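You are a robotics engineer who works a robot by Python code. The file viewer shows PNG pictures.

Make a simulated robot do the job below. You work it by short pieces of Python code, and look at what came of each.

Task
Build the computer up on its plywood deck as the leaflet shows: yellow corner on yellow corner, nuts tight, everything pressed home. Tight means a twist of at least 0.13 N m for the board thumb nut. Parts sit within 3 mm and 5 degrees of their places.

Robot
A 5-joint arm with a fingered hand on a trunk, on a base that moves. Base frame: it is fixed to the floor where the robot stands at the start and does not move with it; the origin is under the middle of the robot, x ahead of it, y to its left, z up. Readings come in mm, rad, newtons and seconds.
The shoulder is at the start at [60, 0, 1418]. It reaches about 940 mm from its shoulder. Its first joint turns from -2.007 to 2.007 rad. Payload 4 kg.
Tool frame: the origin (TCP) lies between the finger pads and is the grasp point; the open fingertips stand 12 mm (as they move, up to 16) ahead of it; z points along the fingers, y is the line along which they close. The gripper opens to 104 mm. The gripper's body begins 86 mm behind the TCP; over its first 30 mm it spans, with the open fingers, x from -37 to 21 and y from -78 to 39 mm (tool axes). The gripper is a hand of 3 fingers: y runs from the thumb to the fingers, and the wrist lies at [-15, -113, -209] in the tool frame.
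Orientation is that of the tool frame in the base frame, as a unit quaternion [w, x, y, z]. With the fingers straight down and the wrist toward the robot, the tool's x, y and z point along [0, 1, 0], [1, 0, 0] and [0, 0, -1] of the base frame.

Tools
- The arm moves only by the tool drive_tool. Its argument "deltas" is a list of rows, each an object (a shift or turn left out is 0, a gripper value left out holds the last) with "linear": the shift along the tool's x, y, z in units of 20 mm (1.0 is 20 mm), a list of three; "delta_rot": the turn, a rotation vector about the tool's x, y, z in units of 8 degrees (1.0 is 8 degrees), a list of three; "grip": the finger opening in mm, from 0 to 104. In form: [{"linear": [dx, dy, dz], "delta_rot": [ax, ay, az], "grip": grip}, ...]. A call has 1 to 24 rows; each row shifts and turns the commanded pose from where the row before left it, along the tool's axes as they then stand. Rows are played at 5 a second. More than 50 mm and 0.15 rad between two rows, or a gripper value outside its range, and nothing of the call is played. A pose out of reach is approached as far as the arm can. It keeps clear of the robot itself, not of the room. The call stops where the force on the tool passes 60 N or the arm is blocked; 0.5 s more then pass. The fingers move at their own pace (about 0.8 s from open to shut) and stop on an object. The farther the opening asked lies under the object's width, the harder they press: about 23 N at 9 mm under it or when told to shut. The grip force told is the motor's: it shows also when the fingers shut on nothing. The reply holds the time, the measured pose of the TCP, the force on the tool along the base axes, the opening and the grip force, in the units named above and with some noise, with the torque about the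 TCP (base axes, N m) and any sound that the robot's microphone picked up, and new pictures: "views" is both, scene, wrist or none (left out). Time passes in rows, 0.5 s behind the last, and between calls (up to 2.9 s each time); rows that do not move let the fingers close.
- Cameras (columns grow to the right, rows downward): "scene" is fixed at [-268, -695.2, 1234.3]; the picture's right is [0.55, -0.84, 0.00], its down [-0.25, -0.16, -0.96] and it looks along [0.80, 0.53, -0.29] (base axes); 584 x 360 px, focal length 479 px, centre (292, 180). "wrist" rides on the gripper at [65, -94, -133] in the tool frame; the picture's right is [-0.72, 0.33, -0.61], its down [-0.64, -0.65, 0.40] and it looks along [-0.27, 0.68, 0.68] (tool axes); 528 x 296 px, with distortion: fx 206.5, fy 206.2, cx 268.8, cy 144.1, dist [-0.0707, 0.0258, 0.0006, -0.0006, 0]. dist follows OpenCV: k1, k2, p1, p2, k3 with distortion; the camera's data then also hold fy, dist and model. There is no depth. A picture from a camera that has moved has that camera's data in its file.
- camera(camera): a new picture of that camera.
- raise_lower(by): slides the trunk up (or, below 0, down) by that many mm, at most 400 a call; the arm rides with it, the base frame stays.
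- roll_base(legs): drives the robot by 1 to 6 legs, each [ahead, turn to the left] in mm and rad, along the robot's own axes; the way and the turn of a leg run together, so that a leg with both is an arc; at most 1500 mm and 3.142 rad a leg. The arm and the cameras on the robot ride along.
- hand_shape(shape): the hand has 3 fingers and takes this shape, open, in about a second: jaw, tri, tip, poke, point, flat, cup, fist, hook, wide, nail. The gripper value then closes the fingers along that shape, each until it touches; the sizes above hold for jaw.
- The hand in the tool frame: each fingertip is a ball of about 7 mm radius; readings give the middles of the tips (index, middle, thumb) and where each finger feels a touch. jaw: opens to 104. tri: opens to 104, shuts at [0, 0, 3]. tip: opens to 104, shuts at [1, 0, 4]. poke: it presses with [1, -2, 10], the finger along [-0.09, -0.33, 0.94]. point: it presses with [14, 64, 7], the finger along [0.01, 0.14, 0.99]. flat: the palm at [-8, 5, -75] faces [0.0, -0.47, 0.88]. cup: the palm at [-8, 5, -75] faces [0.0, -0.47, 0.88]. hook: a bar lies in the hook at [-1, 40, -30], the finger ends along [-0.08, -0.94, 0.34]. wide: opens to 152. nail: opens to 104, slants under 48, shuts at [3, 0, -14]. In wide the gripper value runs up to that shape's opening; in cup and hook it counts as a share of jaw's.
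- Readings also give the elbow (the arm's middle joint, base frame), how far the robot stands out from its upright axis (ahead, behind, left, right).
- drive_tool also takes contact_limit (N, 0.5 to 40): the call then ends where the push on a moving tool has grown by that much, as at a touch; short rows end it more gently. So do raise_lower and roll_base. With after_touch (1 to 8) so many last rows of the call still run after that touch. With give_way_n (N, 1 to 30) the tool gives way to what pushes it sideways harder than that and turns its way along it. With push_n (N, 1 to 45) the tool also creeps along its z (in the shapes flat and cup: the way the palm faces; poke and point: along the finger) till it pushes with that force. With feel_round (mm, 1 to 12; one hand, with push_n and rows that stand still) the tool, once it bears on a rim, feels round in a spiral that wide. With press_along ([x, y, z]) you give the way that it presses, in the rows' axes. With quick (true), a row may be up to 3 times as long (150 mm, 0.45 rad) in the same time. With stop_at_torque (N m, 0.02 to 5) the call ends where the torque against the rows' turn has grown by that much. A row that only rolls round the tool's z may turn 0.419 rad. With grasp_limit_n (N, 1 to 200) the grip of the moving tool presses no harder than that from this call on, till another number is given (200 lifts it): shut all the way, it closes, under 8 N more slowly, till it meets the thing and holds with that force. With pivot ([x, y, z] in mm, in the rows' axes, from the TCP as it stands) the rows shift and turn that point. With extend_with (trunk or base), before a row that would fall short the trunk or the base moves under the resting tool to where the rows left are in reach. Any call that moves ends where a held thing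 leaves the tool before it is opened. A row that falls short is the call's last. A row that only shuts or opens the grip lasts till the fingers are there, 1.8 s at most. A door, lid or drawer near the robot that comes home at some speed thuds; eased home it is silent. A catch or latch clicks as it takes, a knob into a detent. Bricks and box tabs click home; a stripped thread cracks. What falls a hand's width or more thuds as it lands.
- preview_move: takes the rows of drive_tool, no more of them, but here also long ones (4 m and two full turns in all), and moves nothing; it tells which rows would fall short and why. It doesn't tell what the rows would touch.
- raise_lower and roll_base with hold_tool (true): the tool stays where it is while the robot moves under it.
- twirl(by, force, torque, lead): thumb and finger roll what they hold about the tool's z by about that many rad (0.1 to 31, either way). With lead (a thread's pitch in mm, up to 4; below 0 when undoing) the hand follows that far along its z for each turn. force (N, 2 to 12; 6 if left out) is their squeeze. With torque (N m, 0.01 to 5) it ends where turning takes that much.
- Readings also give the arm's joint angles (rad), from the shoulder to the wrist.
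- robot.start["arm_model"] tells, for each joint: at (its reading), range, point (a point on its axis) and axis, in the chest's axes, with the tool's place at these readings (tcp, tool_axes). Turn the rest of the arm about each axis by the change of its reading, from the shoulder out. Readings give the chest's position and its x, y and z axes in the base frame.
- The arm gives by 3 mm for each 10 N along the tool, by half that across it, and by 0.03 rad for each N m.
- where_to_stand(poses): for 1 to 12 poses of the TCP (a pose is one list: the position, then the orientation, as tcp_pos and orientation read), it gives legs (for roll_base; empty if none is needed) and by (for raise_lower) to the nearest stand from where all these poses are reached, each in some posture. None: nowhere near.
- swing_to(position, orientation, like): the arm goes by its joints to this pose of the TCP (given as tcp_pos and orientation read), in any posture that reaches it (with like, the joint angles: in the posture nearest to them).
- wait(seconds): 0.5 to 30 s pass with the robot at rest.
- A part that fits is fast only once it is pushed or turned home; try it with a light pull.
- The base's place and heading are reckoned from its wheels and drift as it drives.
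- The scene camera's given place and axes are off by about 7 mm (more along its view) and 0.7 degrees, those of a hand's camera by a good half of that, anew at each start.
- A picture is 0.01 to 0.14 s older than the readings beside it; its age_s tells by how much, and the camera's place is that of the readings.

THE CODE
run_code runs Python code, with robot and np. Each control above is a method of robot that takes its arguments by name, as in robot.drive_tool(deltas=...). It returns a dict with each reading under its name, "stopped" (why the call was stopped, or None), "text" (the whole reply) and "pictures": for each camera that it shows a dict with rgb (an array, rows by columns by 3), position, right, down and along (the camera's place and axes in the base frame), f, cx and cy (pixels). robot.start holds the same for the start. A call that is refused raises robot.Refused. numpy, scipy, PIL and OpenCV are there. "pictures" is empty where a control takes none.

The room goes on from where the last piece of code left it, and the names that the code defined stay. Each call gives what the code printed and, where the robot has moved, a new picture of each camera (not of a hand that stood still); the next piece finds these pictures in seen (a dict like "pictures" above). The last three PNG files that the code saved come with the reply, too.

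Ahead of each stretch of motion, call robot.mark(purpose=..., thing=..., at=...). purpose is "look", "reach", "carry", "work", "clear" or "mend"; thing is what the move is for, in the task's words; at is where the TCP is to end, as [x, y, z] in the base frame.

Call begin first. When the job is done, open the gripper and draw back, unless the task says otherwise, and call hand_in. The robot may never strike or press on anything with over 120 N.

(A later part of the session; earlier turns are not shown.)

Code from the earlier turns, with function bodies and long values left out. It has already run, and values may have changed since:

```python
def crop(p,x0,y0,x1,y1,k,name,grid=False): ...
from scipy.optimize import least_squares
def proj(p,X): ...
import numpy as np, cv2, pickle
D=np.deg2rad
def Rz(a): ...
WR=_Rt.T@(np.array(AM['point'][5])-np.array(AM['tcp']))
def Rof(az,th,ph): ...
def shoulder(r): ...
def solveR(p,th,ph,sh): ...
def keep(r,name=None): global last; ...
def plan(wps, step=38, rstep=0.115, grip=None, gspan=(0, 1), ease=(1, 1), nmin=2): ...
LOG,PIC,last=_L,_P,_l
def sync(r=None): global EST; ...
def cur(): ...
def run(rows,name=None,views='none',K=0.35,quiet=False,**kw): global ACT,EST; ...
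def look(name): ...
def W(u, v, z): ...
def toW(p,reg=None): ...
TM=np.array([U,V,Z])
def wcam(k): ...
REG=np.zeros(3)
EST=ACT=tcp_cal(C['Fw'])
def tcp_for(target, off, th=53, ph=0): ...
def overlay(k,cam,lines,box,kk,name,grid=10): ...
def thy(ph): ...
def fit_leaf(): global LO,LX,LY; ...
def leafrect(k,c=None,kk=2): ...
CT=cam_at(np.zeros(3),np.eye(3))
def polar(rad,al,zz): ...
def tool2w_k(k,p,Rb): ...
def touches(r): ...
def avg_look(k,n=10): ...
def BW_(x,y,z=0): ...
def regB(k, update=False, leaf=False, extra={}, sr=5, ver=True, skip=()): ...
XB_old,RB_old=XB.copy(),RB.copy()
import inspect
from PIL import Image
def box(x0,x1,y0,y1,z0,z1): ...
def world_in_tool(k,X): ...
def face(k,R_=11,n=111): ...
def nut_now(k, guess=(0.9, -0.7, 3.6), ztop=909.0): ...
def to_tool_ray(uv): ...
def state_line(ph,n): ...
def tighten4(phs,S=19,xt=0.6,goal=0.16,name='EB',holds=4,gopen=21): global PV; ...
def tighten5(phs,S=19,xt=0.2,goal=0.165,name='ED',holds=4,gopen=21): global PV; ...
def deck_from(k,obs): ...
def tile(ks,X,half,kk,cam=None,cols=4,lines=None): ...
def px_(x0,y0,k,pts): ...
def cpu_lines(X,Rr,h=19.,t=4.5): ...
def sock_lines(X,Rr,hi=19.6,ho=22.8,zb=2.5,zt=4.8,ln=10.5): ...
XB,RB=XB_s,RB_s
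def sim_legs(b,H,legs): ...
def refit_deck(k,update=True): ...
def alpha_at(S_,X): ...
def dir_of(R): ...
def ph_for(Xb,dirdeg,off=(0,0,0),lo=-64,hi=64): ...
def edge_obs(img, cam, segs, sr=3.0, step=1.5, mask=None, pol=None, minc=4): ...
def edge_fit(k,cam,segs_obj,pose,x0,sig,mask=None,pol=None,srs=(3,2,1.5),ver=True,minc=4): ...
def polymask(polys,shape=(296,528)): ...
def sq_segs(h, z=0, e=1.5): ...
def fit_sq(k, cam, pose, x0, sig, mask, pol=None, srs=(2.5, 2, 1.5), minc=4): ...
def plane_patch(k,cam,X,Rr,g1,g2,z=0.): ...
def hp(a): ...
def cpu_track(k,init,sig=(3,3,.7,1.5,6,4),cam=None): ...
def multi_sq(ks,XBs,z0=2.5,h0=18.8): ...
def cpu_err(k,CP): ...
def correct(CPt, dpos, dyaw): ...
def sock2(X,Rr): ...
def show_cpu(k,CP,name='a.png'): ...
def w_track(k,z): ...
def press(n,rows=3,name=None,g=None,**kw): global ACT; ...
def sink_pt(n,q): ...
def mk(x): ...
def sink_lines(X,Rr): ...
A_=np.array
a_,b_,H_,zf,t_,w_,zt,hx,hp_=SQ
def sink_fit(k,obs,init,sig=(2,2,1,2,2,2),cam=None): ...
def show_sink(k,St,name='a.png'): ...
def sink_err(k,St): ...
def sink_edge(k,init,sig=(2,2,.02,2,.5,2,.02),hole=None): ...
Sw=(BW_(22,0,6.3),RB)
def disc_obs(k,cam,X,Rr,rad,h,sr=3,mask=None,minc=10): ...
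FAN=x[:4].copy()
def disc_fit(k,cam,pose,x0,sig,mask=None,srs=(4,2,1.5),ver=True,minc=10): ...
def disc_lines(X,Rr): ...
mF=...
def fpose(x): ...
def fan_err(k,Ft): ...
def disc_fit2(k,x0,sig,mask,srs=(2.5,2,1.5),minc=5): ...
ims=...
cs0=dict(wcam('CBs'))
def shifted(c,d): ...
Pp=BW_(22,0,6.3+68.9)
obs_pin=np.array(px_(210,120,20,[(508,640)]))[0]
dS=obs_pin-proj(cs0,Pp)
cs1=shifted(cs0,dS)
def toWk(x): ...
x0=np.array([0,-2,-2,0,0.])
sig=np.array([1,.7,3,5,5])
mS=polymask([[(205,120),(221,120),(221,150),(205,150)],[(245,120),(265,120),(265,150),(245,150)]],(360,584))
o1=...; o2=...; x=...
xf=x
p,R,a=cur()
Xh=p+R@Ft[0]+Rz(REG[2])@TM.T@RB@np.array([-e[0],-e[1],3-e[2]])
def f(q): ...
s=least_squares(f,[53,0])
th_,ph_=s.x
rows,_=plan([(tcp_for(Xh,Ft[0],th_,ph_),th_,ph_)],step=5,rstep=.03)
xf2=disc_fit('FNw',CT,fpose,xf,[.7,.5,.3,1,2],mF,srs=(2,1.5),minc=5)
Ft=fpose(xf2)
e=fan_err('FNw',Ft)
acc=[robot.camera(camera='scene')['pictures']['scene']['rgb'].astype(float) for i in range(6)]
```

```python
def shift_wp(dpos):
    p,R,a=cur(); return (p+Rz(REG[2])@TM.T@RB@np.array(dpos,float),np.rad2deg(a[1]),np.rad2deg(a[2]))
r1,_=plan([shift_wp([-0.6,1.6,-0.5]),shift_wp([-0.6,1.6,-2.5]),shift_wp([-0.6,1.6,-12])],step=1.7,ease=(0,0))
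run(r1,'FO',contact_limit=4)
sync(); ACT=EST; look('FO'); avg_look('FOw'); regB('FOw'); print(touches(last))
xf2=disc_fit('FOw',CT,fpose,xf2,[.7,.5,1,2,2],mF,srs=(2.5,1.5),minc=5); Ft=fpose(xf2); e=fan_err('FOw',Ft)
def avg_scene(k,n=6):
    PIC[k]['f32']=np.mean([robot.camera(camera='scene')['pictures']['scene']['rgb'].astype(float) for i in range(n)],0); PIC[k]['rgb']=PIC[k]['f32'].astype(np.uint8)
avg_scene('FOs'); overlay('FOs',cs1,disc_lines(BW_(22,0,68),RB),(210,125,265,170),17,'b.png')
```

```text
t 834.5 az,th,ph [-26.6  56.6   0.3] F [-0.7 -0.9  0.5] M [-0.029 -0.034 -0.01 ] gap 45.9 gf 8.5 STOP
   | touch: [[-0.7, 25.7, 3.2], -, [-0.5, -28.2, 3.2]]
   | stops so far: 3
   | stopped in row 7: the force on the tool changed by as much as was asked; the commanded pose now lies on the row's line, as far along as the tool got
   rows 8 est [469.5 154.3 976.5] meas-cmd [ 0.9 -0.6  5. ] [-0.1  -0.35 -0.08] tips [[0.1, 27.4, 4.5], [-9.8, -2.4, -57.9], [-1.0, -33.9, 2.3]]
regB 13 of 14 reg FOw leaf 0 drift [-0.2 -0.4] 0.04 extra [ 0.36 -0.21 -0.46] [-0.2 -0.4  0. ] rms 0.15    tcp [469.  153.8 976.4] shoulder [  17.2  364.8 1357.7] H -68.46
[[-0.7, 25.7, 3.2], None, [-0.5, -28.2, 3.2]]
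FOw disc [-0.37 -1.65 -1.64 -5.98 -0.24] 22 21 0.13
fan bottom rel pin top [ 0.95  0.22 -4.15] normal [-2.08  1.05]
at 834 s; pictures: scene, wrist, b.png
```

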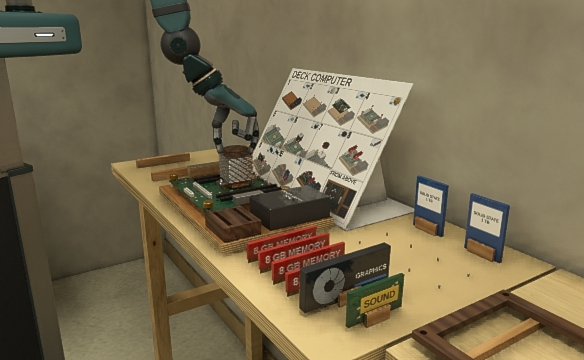

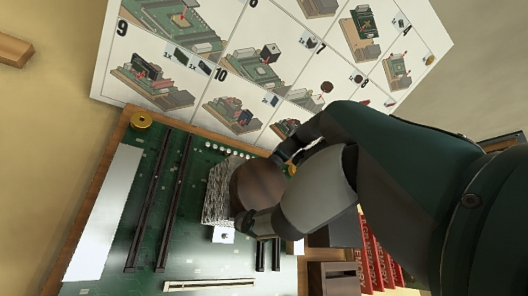

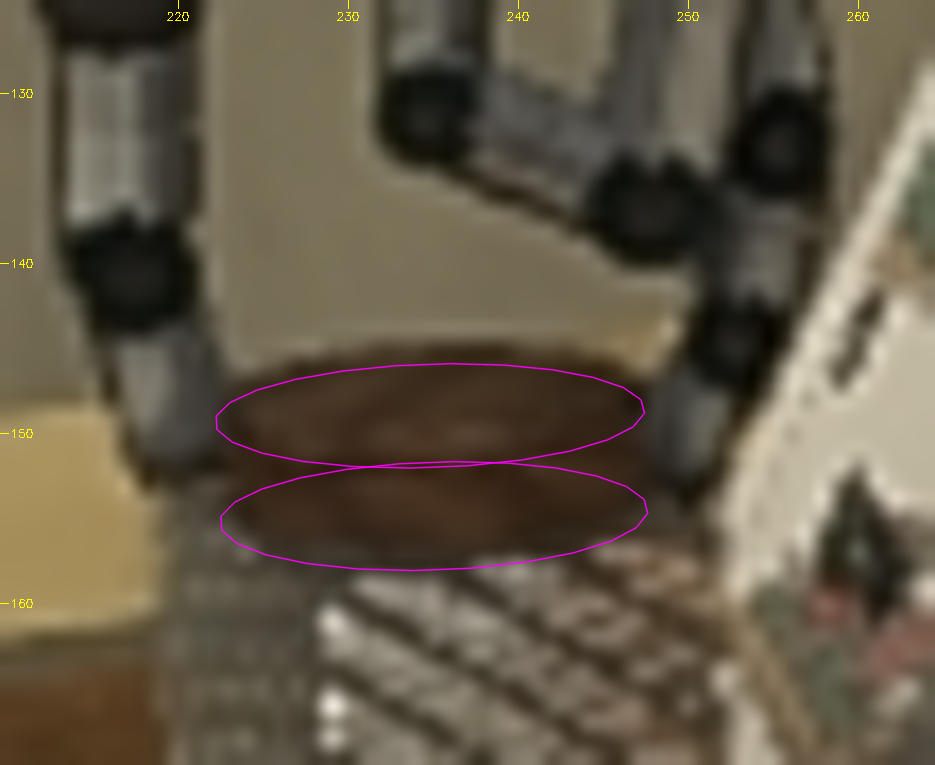

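```python
robot.mark(purpose='work',thing='fan',at=[float(q) for q in cur()[0]+[0,0,12]])
p,R,a=cur(); Xt=p+R@world_in_tool('FOw',BW_(22.2,0.2,84))
tg=tcp_for(Xt+[0,0,3.5],[0,0,12],53,0)
rows,_=plan([(p+[0,0,12],55,0),(tg,53,0)],step=8)
run([dict(grip=62)]+rows+[dict(grip=8)],'FP')
print(touches(last))
r=press(15,8,'FQ')
```

```text
t 838.4 az,th,ph [-26.6  53.4  -0.2] F [ 0.3  0.2 -0.1] M [ 0.016 -0.037  0.01 ] gap 7.1 gf 0.1 
   | stops so far: 3
   rows 6 est [467.2 154.8 993.2] meas-cmd [-0.1  0.6 -0.7] [0.07 0.35 0.24] tips [[0.6, 10.6, 4.3], [-9.0, -4.7, -48.4], [-0.2, -12.1, 3.1]]
[None, None, None]
t 840.5 az,th,ph [-26.6  53.1  -0.1] F [-1.1  1.3 15.4] M [ 0.067 -0.004  0.   ] gap 9.8 gf 0.1 
   | mean force: [-1.48, 0.86, 13.22]
   | touch: [[4.3, 11.9, 12.2], -, [3.0, -15.7, 12.1]]
   | heard: snap
   | stops so far: 3
   tcp [466.7 154.6 989.2] [[0.6, 10.6, 4.3], [-8.9, -4.2, -47.1], [-0.2, -12.1, 3.1]]
at 841 s; pictures: scene, wrist
```

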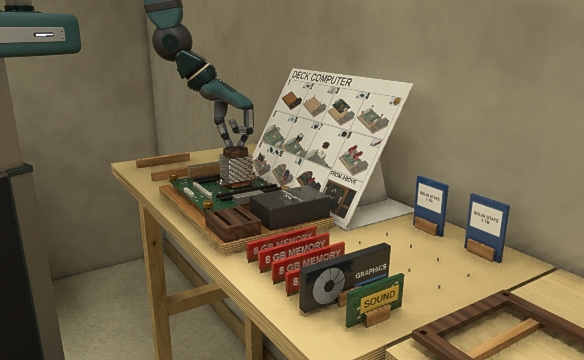

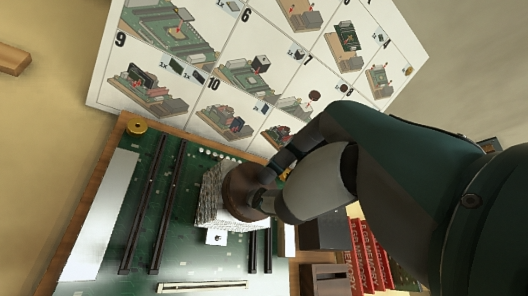

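```python
def vis_score(k,X):
    try: c=wcam(k)
    except Exception: return None
    d=np.array(X,float)-c['position']; r_=np.linalg.norm(d)
    if d@c['along']/r_<.6: return None
    uv=proj(c,np.array(X,float))
    if not(20<uv[0]<508 and 15<uv[1]<280): return None
    if uv[0]>270 and 100<uv[1]<250 or (uv[0]>400 and uv[1]>120): return None
    return r_,uv,d
for X in ([414,-122,878],[414,-244,878],[414,-295,890],[414,-352,890]):
    L=[(k,vis_score(k,X)) for k in PIC if k.endswith('w')]; L=sorted([(round(s[0]),k,s[1].round().tolist(),(s[2]/s[0]).round(2).tolist()) for k,s in L if s])
    print(X); [print('  ',l) for l in L[:9]]
acc=np.mean([PIC[k]['rgb'].astype(float) for k in PIC if k.endswith('s') and k[0] in 'DE' and len(k)==3],0)
PIC['avgs']=dict(PIC['DSs']); PIC['avgs']['rgb']=acc.astype(np.uint8); PIC['avgs']['f32']=acc
crop(PIC['avgs'],235,215,420,335,8,'a.png')
```

```text
[414, -122, 878]
   (321, 'CVw', [373.0, 250.0], [0.5, -0.67, -0.55])
   (322, 'CQw', [356.0, 276.0], [0.53, -0.66, -0.53])
   (322, 'CRw', [357.0, 276.0], [0.53, -0.66, -0.53])
   (328, 'CPw', [348.0, 275.0], [0.52, -0.65, -0.56])
   (421, 'ETw', [326.0, 89.0], [-0.21, -0.88, -0.43])
   (421, 'EUw', [326.0, 90.0], [-0.22, -0.88, -0.43])
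   (422, 'EXw', [324.0, 92.0], [-0.21, -0.88, -0.43])
   (423, 'EWw', [325.0, 91.0], [-0.21, -0.88, -0.43])
   (425, 'ESw', [326.0, 92.0], [-0.21, -0.88, -0.44])
[414, -244, 878]
   (532, 'ETw', [331.0, 64.0], [-0.17, -0.93, -0.34])
   (532, 'EUw', [331.0, 65.0], [-0.17, -0.93, -0.34])
   (532, 'EXw', [330.0, 67.0], [-0.17, -0.92, -0.34])
   (533, 'EWw', [330.0, 66.0], [-0.17, -0.92, -0.34])
   (535, 'ESw', [332.0, 67.0], [-0.17, -0.92, -0.35])
   (536, 'EVw', [329.0, 66.0], [-0.17, -0.92, -0.35])
   (559, 'FQw', [378.0, 253.0], [0.01, -0.9, -0.44])
   (561, 'FPw', [376.0, 252.0], [0.0, -0.89, -0.45])
   (565, 'FMw', [375.0, 251.0], [0.01, -0.89, -0.45])
[414, -295, 890]
   (575, 'EUw', [336.0, 53.0], [-0.16, -0.94, -0.29])
   (576, 'ETw', [336.0, 52.0], [-0.16, -0.94, -0.29])
   (576, 'EXw', [334.0, 55.0], [-0.16, -0.94, -0.3])
   (577, 'EWw', [335.0, 54.0], [-0.16, -0.94, -0.3])
   (578, 'ESw', [337.0, 55.0], [-0.16, -0.94, -0.3])
   (579, 'EVw', [334.0, 55.0], [-0.16, -0.94, -0.3])
   (601, 'FQw', [393.0, 252.0], [0.01, -0.92, -0.39])
   (603, 'FPw', [392.0, 252.0], [0.0, -0.92, -0.4])
   (606, 'FMw', [391.0, 250.0], [0.01, -0.92, -0.4])
[414, -352, 890]
   (630, 'ETw', [338.0, 45.0], [-0.14, -0.95, -0.27])
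   (630, 'EUw', [337.0, 46.0], [-0.14, -0.95, -0.27])
   (630, 'EXw', [336.0, 47.0], [-0.14, -0.95, -0.27])
   (631, 'EWw', [337.0, 46.0], [-0.14, -0.95, -0.27])
   (632, 'ESw', [339.0, 48.0], [-0.14, -0.95, -0.27])
   (633, 'EVw', [336.0, 47.0], [-0.14, -0.95, -0.28])
   (711, 'ERw', [338.0, 57.0], [-0.13, -0.94, -0.3])
   (715, 'EYw', [331.0, 60.0], [-0.1, -0.95, -0.3])
   (783, 'AYw', [252.0, 102.0], [-0.12, -0.98, -0.13])
at 841 s; pictures: a.png
```

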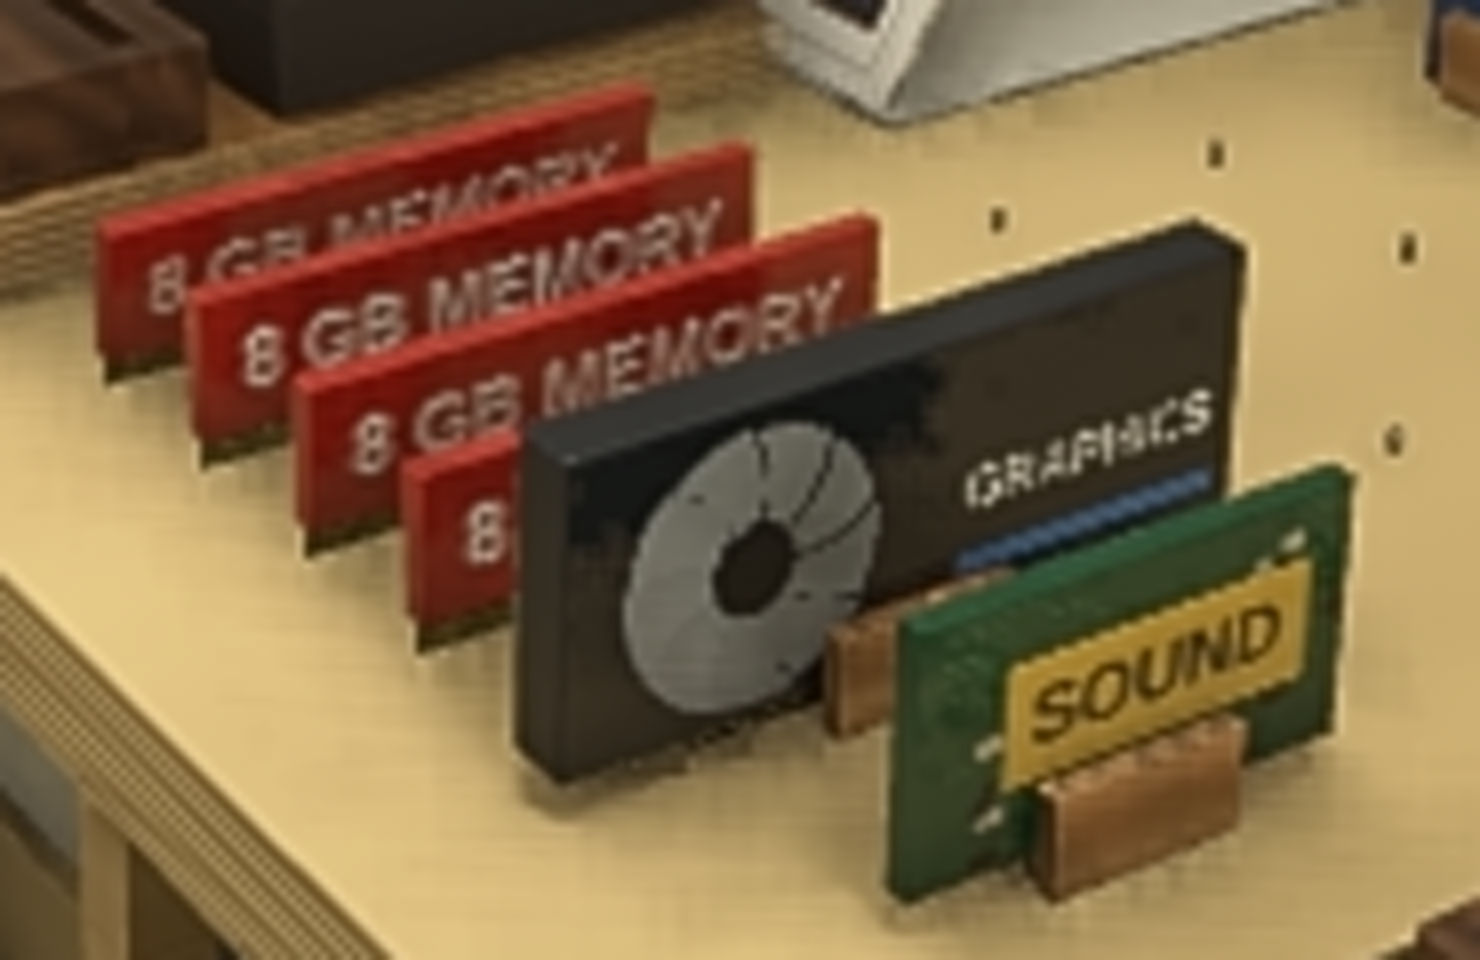

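```python
for X in ([414,-122,872],[414,-204,872]):
    L=[]
    for k in PIC:
        if not k.endswith('w'): continue
        try: c=wcam(k)
        except Exception: continue
        d=np.array(X,float)-c['position']; r_=np.linalg.norm(d)
        if d@c['along']/r_<.55: continue
        uv=proj(c,np.array(X,float))
        if 0<uv[0]<528 and 0<uv[1]<296 and r_<400: L.append((round(r_),k,uv.round().tolist(),(d/r_).round(2).tolist()))
    print(X); [print('  ',l) for l in sorted(L)[:14]]
ks=['CNw','COw','CWw','CXw','BUw','Dw','Hw','Mw','Sw']
ims=[PIC[k]['rgb'].copy() for k in ks]
for k,im in zip(ks,ims): cv2.putText(im,k,(4,16),0,.6,(255,255,0),1)
Image.fromarray(np.vstack([np.hstack(ims[i:i+3]) for i in (0,3,6)])).save('a.png')
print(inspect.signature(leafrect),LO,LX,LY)
```

```text
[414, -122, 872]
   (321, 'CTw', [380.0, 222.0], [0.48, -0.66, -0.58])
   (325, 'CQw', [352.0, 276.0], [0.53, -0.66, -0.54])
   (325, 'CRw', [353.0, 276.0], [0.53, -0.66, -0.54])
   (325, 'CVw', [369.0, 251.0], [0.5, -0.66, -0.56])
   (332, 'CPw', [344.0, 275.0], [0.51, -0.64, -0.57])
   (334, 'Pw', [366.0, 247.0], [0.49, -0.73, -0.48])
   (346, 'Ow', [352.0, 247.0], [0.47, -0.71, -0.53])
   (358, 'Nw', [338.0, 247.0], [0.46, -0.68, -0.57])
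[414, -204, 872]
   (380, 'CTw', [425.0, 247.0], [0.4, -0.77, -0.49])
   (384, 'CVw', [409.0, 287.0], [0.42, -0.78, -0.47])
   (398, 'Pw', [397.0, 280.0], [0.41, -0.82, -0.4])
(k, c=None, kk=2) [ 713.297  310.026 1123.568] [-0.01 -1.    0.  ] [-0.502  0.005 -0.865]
at 841 s; pictures: a.png
```

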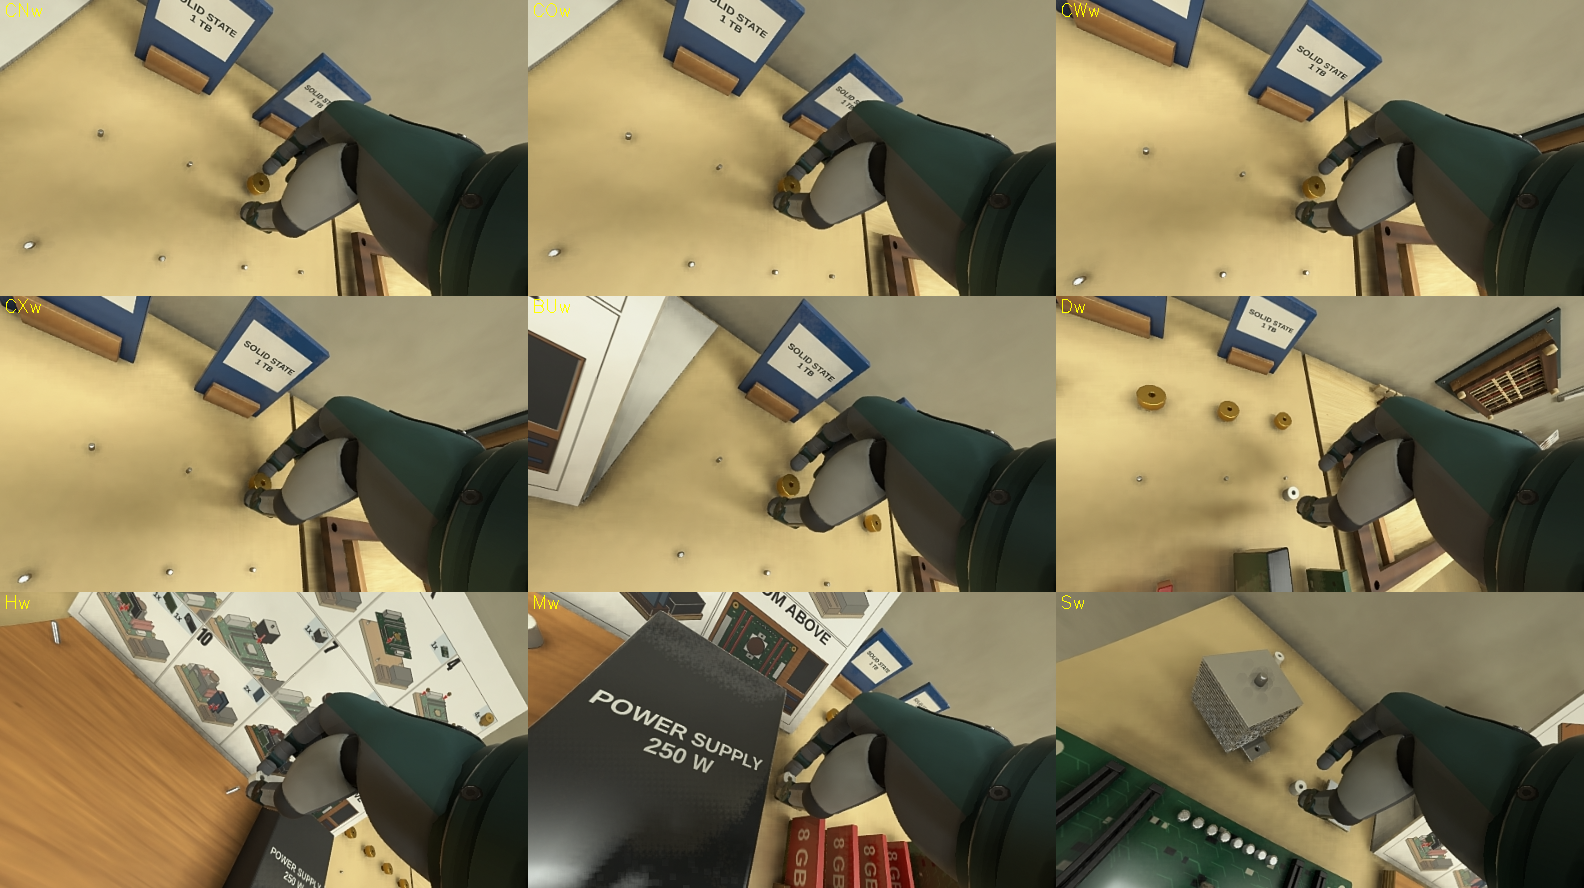

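```python
def leaf_patch(k,x0,x1,y0,y1,kk):
    c=wcam(k); g1=np.arange(y0,y1,1/kk); g2=np.arange(x0,x1,1/kk)
    Rr=np.c_[LY,LX,np.cross(LY,LX)]; return np.clip(plane_patch(k,c,LO,Rr,g1,g2),0,255).astype(np.uint8)
def best_leaf(x,y,n=4):
    X=LO+LX*x+LY*y; L=[]
    for k in PIC:
        if not k.endswith('w'): continue
        s=vis_score(k,X)
        if s: L.append((s[0]/abs(s[2]@np.cross(LX,LY)/s[0])**.5,k))
    return [k for _,k in sorted(L)[:n]]
rows_=[]
for (x0,x1,y0,y1) in [(310,417,120,210),(5,110,205,300),(105,210,205,300),(310,417,205,300)]:
    ks=best_leaf((x0+x1)/2,(y0+y1)/2,4); print(ks)
    rows_.append(np.hstack([cv2.resize(leaf_patch(k,x0,x1,y0,y1,4),(400,360)) for k in ks]))
Image.fromarray(np.vstack(rows_)).save('a.png')
ims=[]
for k in ['Pw','Ow','Nw','Lw','Mw','CTw','FQw','ETw']:
    ims.append(np.clip(plane_patch(k,wcam(k),np.array([0,-119.,0]),np.array([[0,1,0],[0,0,1],[1,0,0.]]),np.arange(905,852,-.25),np.arange(335,495,.25)),0,255).astype(np.uint8).copy()); cv2.putText(ims[-1],k,(4,16),0,.6,(255,255,0),1)
Image.fromarray(np.vstack([np.hstack(ims[i:i+2]) for i in (0,2,4,6)])).save('b.png')
```

```text
['BGw', 'Kw', 'Cw', 'BPw']
['DWw', 'ERw', 'EYw', 'FHw']
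['Jw', 'Iw', 'ETw', 'EUw']
['BIw', 'BHw', 'M3w', 'Mw']
at 841 s; pictures: a.png, b.png
```

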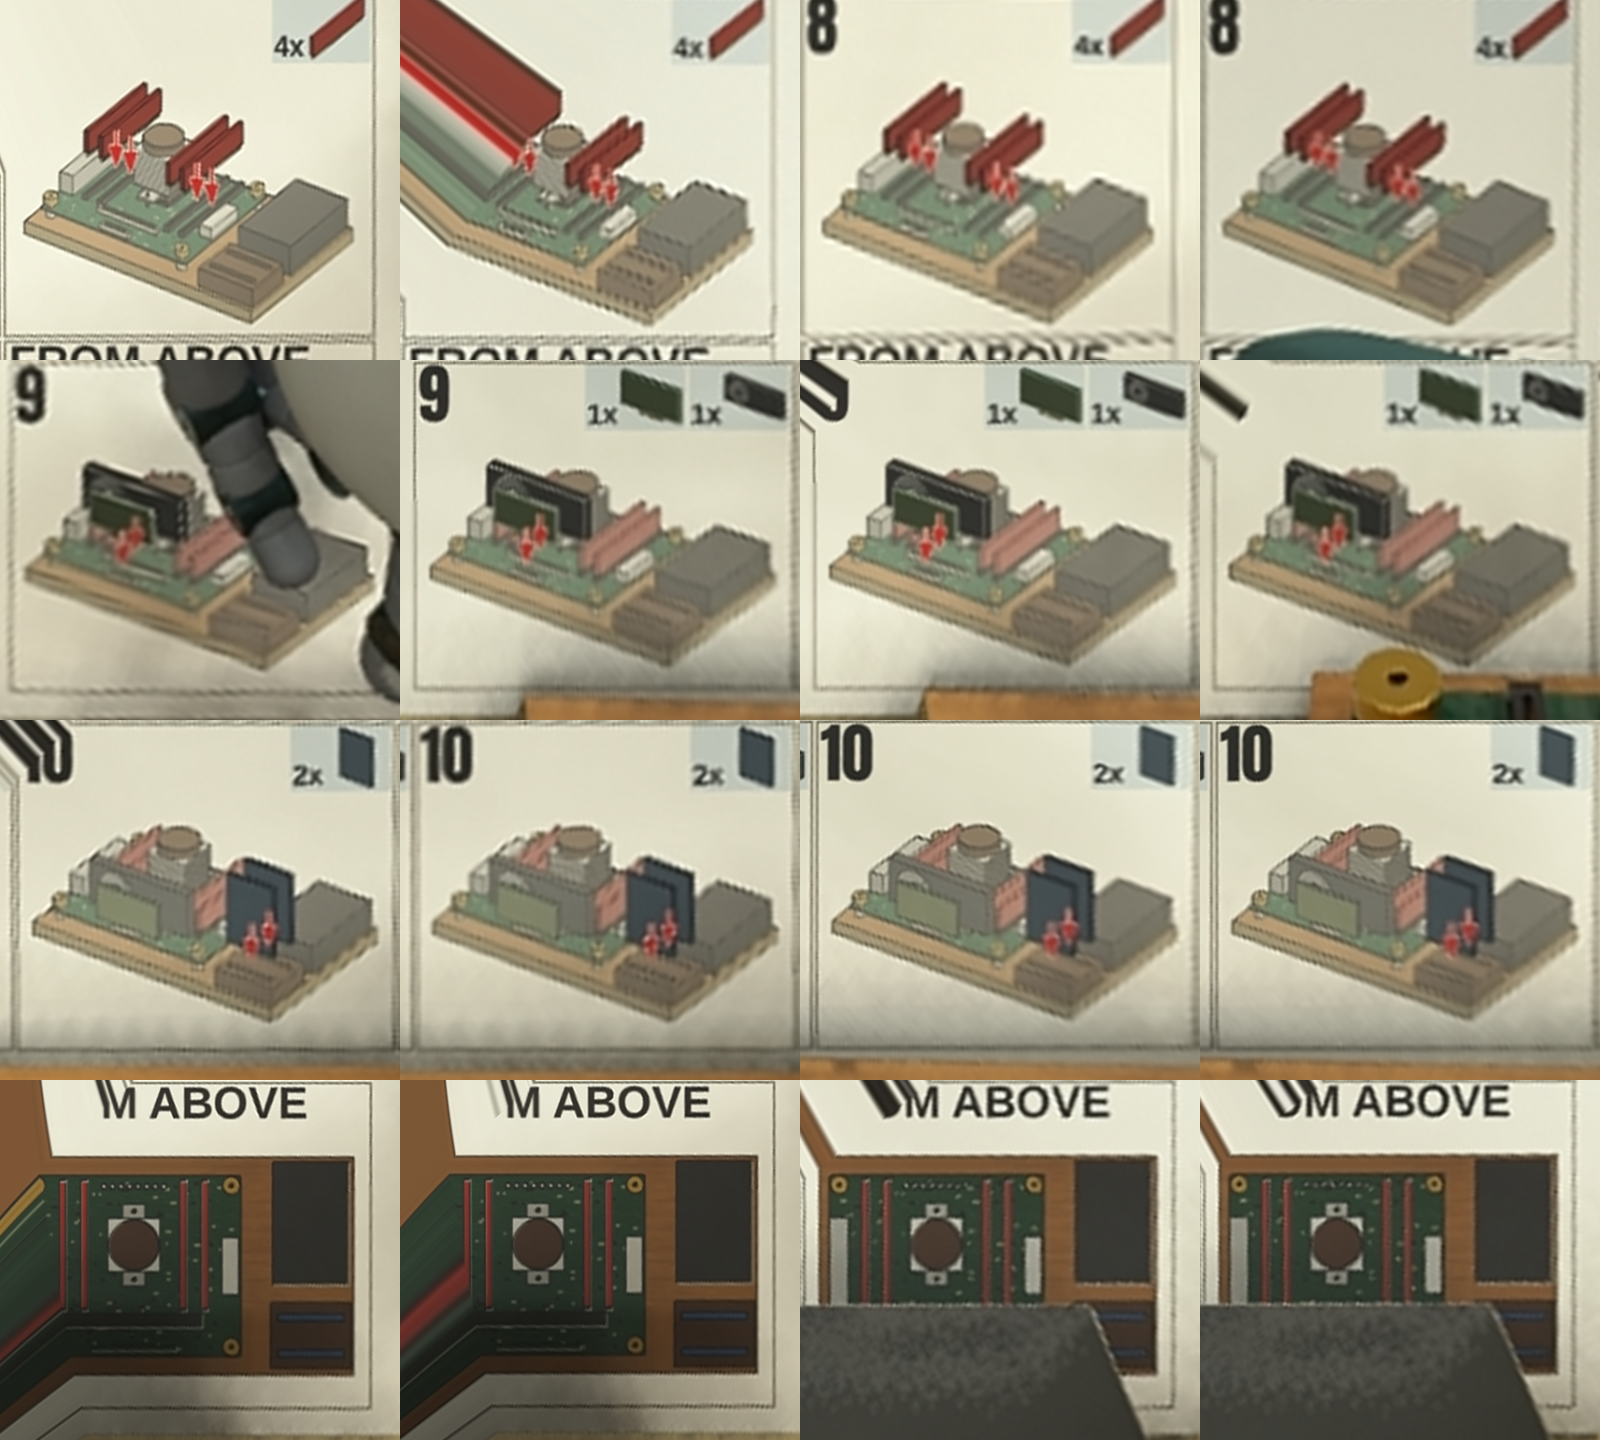

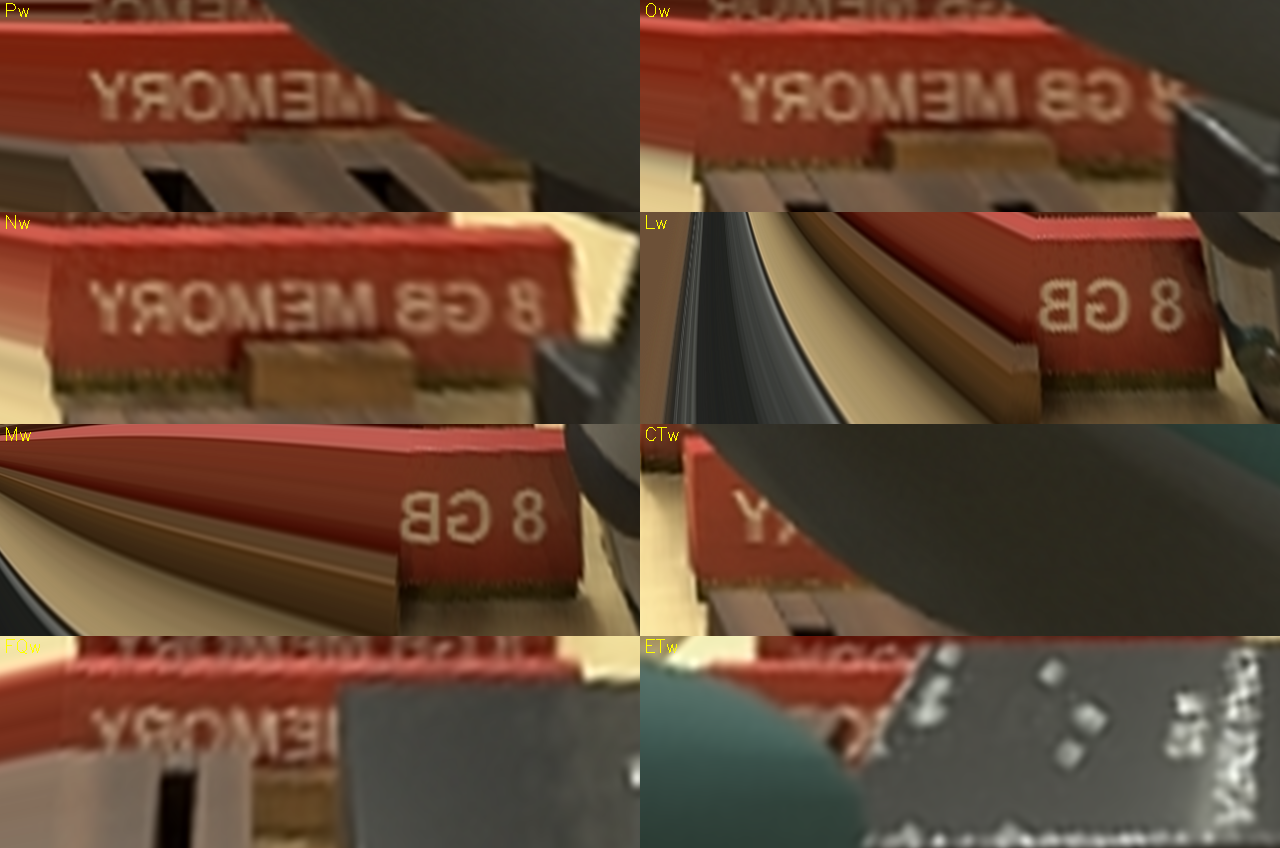

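```python
p,R,a=cur(); shW=toW(shoulder(last))
robot.mark(purpose='clear',thing='fan',at=[float(q) for q in polar(430,20,1020)])
rows,poses=plan([(p+[0,0,32],53,0),(polar(460,-8,1035),53,0),(polar(430,21,1020),53,0)],step=38,grip=80,gspan=(.3,1))
run(rows,None); sync(); ACT=EST; look('FR'); avg_look('FRw'); regB('FRw')
robot.mark(purpose='reach',thing='memory stick',at=[float(q) for q in W(414,-122,880)])
r=keep(robot.hand_shape(shape='wide')); sync(); ACT=EST; print(r['text'])
look('FS')
```

```text
t 843.8 az,th,ph [19.  53.2  0.4] F [-0.6  0.2 -0.3] M [-0.015 -0.017 -0.04 ] gap 80.0 gf 0.1 
   | stops so far: 3
   rows 13 est [ 417.3  518.5 1018. ] meas-cmd [ 1.1 -0.1 -5.8] [ 0.22  0.19 -0.37] tips [[0.5, 47.2, 3.8], [-8.9, -4.2, -47.1], [-0.3, -47.7, 3.0]]
regB few 0
Traceback (most recent call last):
  File "code292", line 5, in <module>
    run(rows,None); sync(); ACT=EST; look('FR'); avg_look('FRw'); regB('FRw')
                                                                  ~~~~^^^^^^^
  File "code143", line 23, in regB
    if ver: print('regB',len(good),'of',len(obs),buf.getvalue().split('[[')[0].strip(),buf.getvalue().split('\n')[1])
                             ^^^^
UnboundLocalError: cannot access local variable 'good' where it is not associated with a value
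at 844 s; pictures: scene, wrist
```

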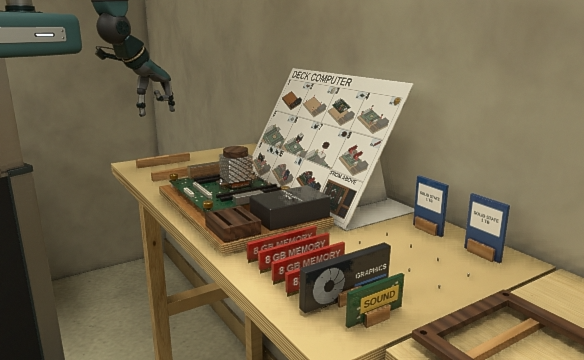

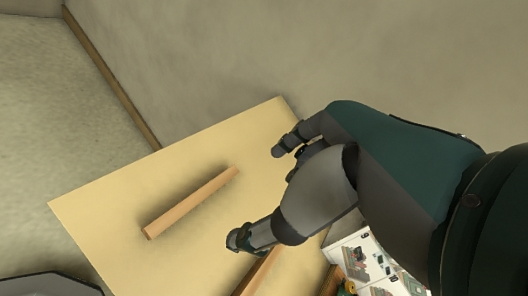

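```python
robot.mark(purpose='reach',thing='memory stick',at=[float(q) for q in W(414,-122,880)])
r=keep(robot.hand_shape(shape='wide')); sync(); ACT=EST; print(r['text'])
look('FS')
crop(PIC['FSs'],70,20,270,200,5,'a.png')
```

```text
time_s: 844.7
tcp_pos: [601.3, 320.2, 1014.6]
orientation: [-0.002, 0.734, 0.68, 0.0]
force: [-0.1, 0.2, -0.5]
moment: [0.01, -0.01, -0.01]
finger_gap: 147.7
grip_force: 0.1
shape: wide
fingertips: [[6.3, 80.7, -12.1], [-10.3, 76.9, -10.1], [-0.7, -81.9, -14.3]]
joint angles: [-1.527, 0.763, 0.0, 2.33, 0.0, -0.595, 0.01]
elbow: [429.8, 314.1, 1575.1]
trunk travel left (down, up): [-871.0, 119.0]
robot x, y, heading: [176.3, 391.8, -1.596]
stands out: [286.0, 286.0, 522.0, 326.0]
chest position: [173.8, 395.3, 1357.3]
chest axes: [[-0.0251, -0.9997, 0.0], [0.9997, -0.0251, -0.0002], [0.0002, 0.0, 1.0]]
stops so far: 3
at 845 s; pictures: scene, wrist, a.png
```

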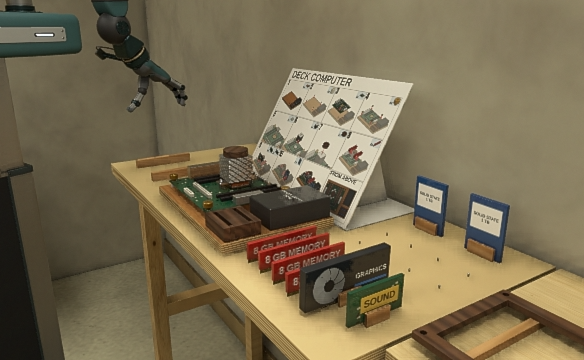

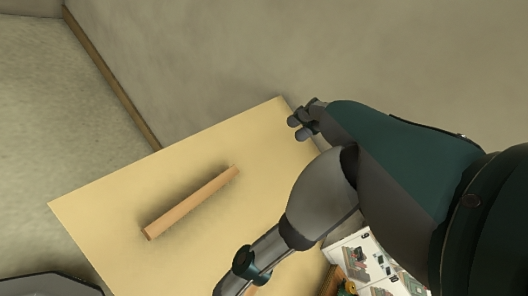

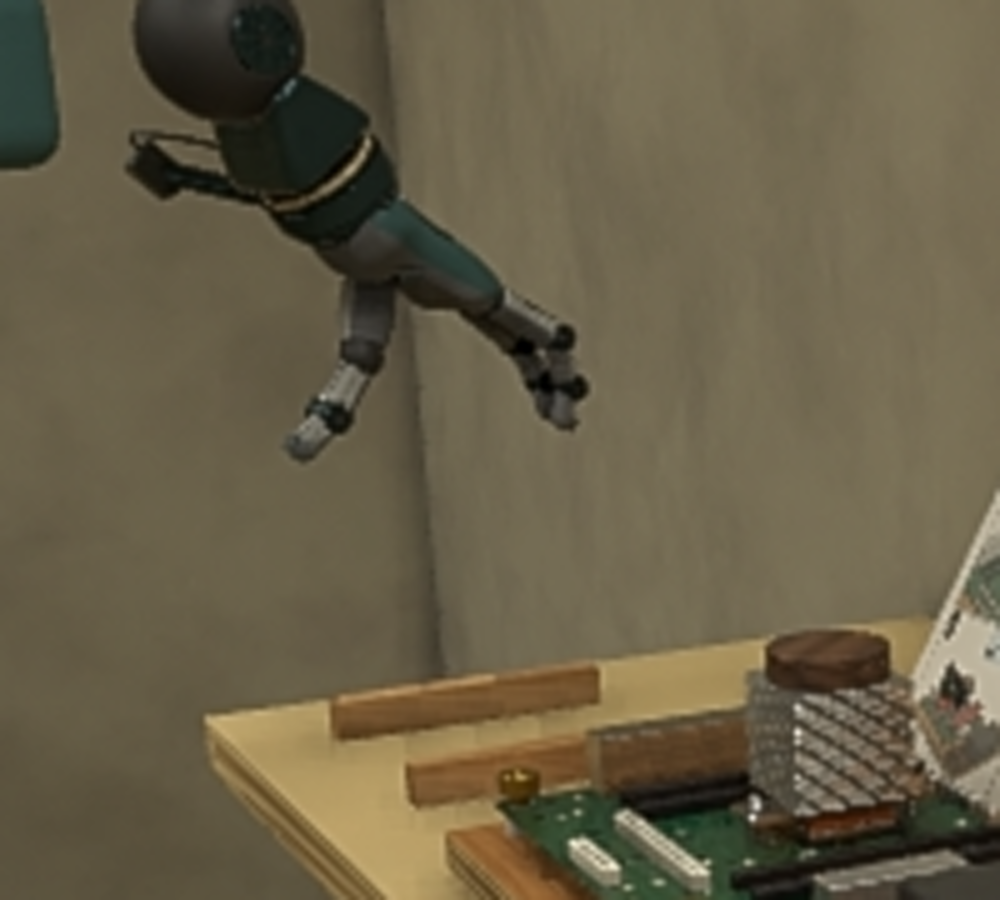

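```python
def board_patch(k,XR,x0,x1,y0,y1,z,kk=8,gain=2.2):
    im=plane_patch(k,wcam(k),XR[0],XR[1],np.arange(x1,x0,-1/kk),np.arange(y1,y0,-1/kk),z=z); return np.clip(255*(np.clip(im,0,255)/255)**.6*gain/2,0,255).astype(np.uint8).copy()
old=(XB_old,RB_old); now=(XB,RB)
ims=[]
for k,XR,yc in (('BKw',old,-53),('BKw',old,-76),('BPw',old,-53),('BPw',old,-76),('FNw',now,53),('FNw',now,76),('FQw',now,76),('EUw',now,53),('EUw',now,76),('FHw',now,53),('FHw',now,76)):
    try:
        if k in('FQw',): regB(k)
    except Exception as e: pass
    im=board_patch(k,XR,-55,100,yc-8,yc+8,7,8); cv2.putText(im,k,(2,14),0,.45,(255,255,0),1)
    for y_ in (-4,0,4): cv2.line(im,(int((8-y_)*8),20),(int((8-y_)*8),40),(255,0,255),1)
    for x_ in range(-50,100,10): cv2.line(im,(0,(100-x_)*8),(8,(100-x_)*8),(255,255,0),1)
    ims.append(im)
Image.fromarray(np.hstack(ims)).save('a.png')
```

```text
regB 13 of 13 reg FQw leaf 0 drift [0. 0.] 0.0 extra [ 0.34 -0.21 -0.38] [-0.2 -0.1 -0.2] rms 0.12    tcp [466.9 153.7 989.2] shoulder [  17.1  365.2 1357.4] H -68.46
at 845 s; pictures: a.png
```

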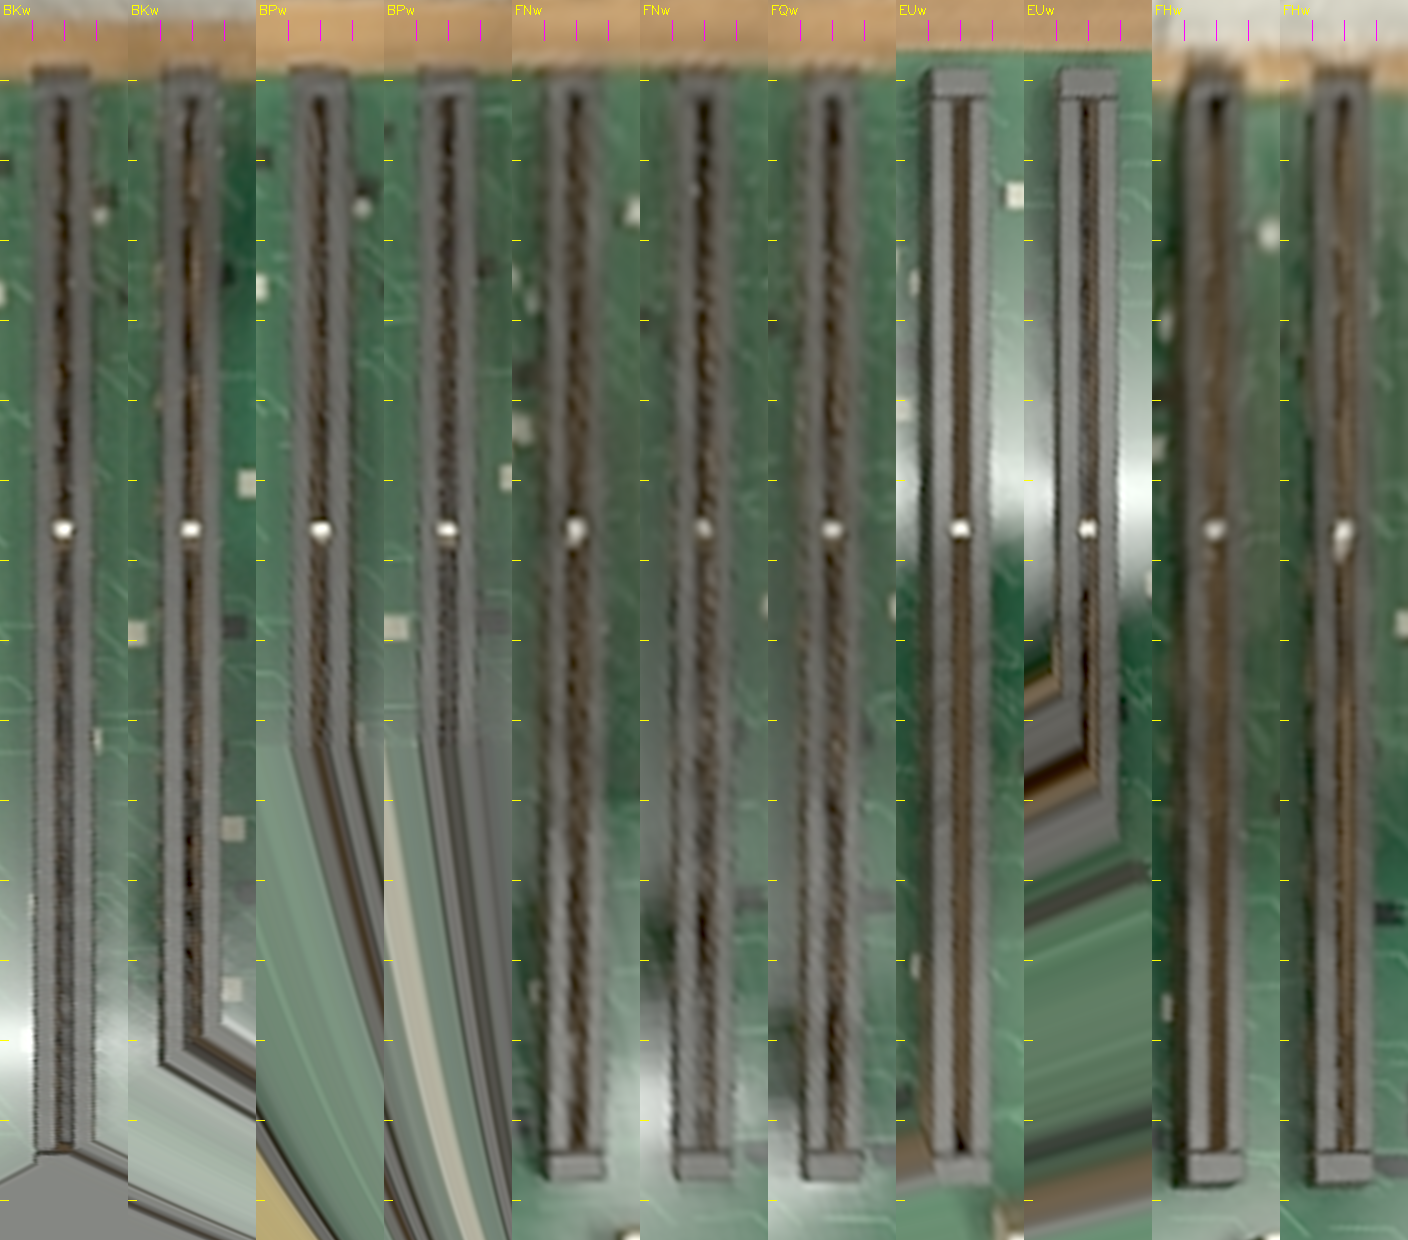

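```python
r=keep(robot.hand_shape(shape='tip')); sync(); ACT=EST
def pose_for(dirdeg,tau):
    # alpha, theta, phi for a level pinch axis with heading dirdeg and the hand leaning by tau (phi>0)
    from scipy.optimize import brentq
    def tl(ph): R_=Rof(0,D(thy(ph)),D(ph)); return np.rad2deg(np.arccos(-R_[2,2]))*np.sign(ph)-tau
    ph=brentq(tl,-75,75); R_=Rof(0,D(thy(ph)),D(ph)); return dirdeg-np.rad2deg(np.arctan2(R_[1,1],R_[0,1])),thy(ph),ph
def stand_v(X,al,th,ph,us,off=(0,0,0)):
    R_=Rof(D(al),D(th),D(ph)); w=np.array(X,float)-R_@np.array(off)+R_@WR; rr=(w[0]-us)/np.cos(D(al)); return w[1]-rr*np.sin(D(al)),np.hypot(rr,1357-w[2])
for tau in (28,30,32,34,36,38,40):
    a1=pose_for(-90,tau); a2=pose_for(-91.9,tau)
    print(tau,np.round(a1,1),'pick',np.round(stand_v([370,-122,892],*a1,12)),'place',np.round(stand_v([423,208,930],*a2,12)))
# sticks from the earlier views
def stick_lines(X,Rr,L=66,t=2.75): return [X+l@Rr.T for l in box(-L,L,-t,t,5.2,37.6)+[np.array([[-65.5,0,5.2],[-65.5,0,0],[65.5,0,0],[65.5,0,5.2]])]]
L=sum([stick_lines(np.array([414,v,859.3]),np.eye(3)) for v in (-122,-163,-204,-244)],[])
overlay('avgs',cs1,L,(235,215,360,310),11,'a.png')
overlay('Nw',wcam('Nw'),L,(300,200,420,296),10,'b.png')
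```

```text
28 [-58.1  44.8  41.5] pick [387. 548.] place [850. 655.]
30 [-56.4  43.8  43.8] pick [354. 523.] place [807. 620.]
32 [-54.9  42.6  46.1] pick [325. 503.] place [770. 591.]
34 [-53.4  41.5  48.3] pick [299. 487.] place [738. 566.]
36 [-52.   40.3  50.4] pick [277. 473.] place [710. 545.]
38 [-50.7  39.   52.4] pick [257. 462.] place [685. 527.]
40 [-49.5  37.7  54.3] pick [240. 453.] place [663. 512.]
at 846 s; pictures: scene, wrist, a.png, b.png
```

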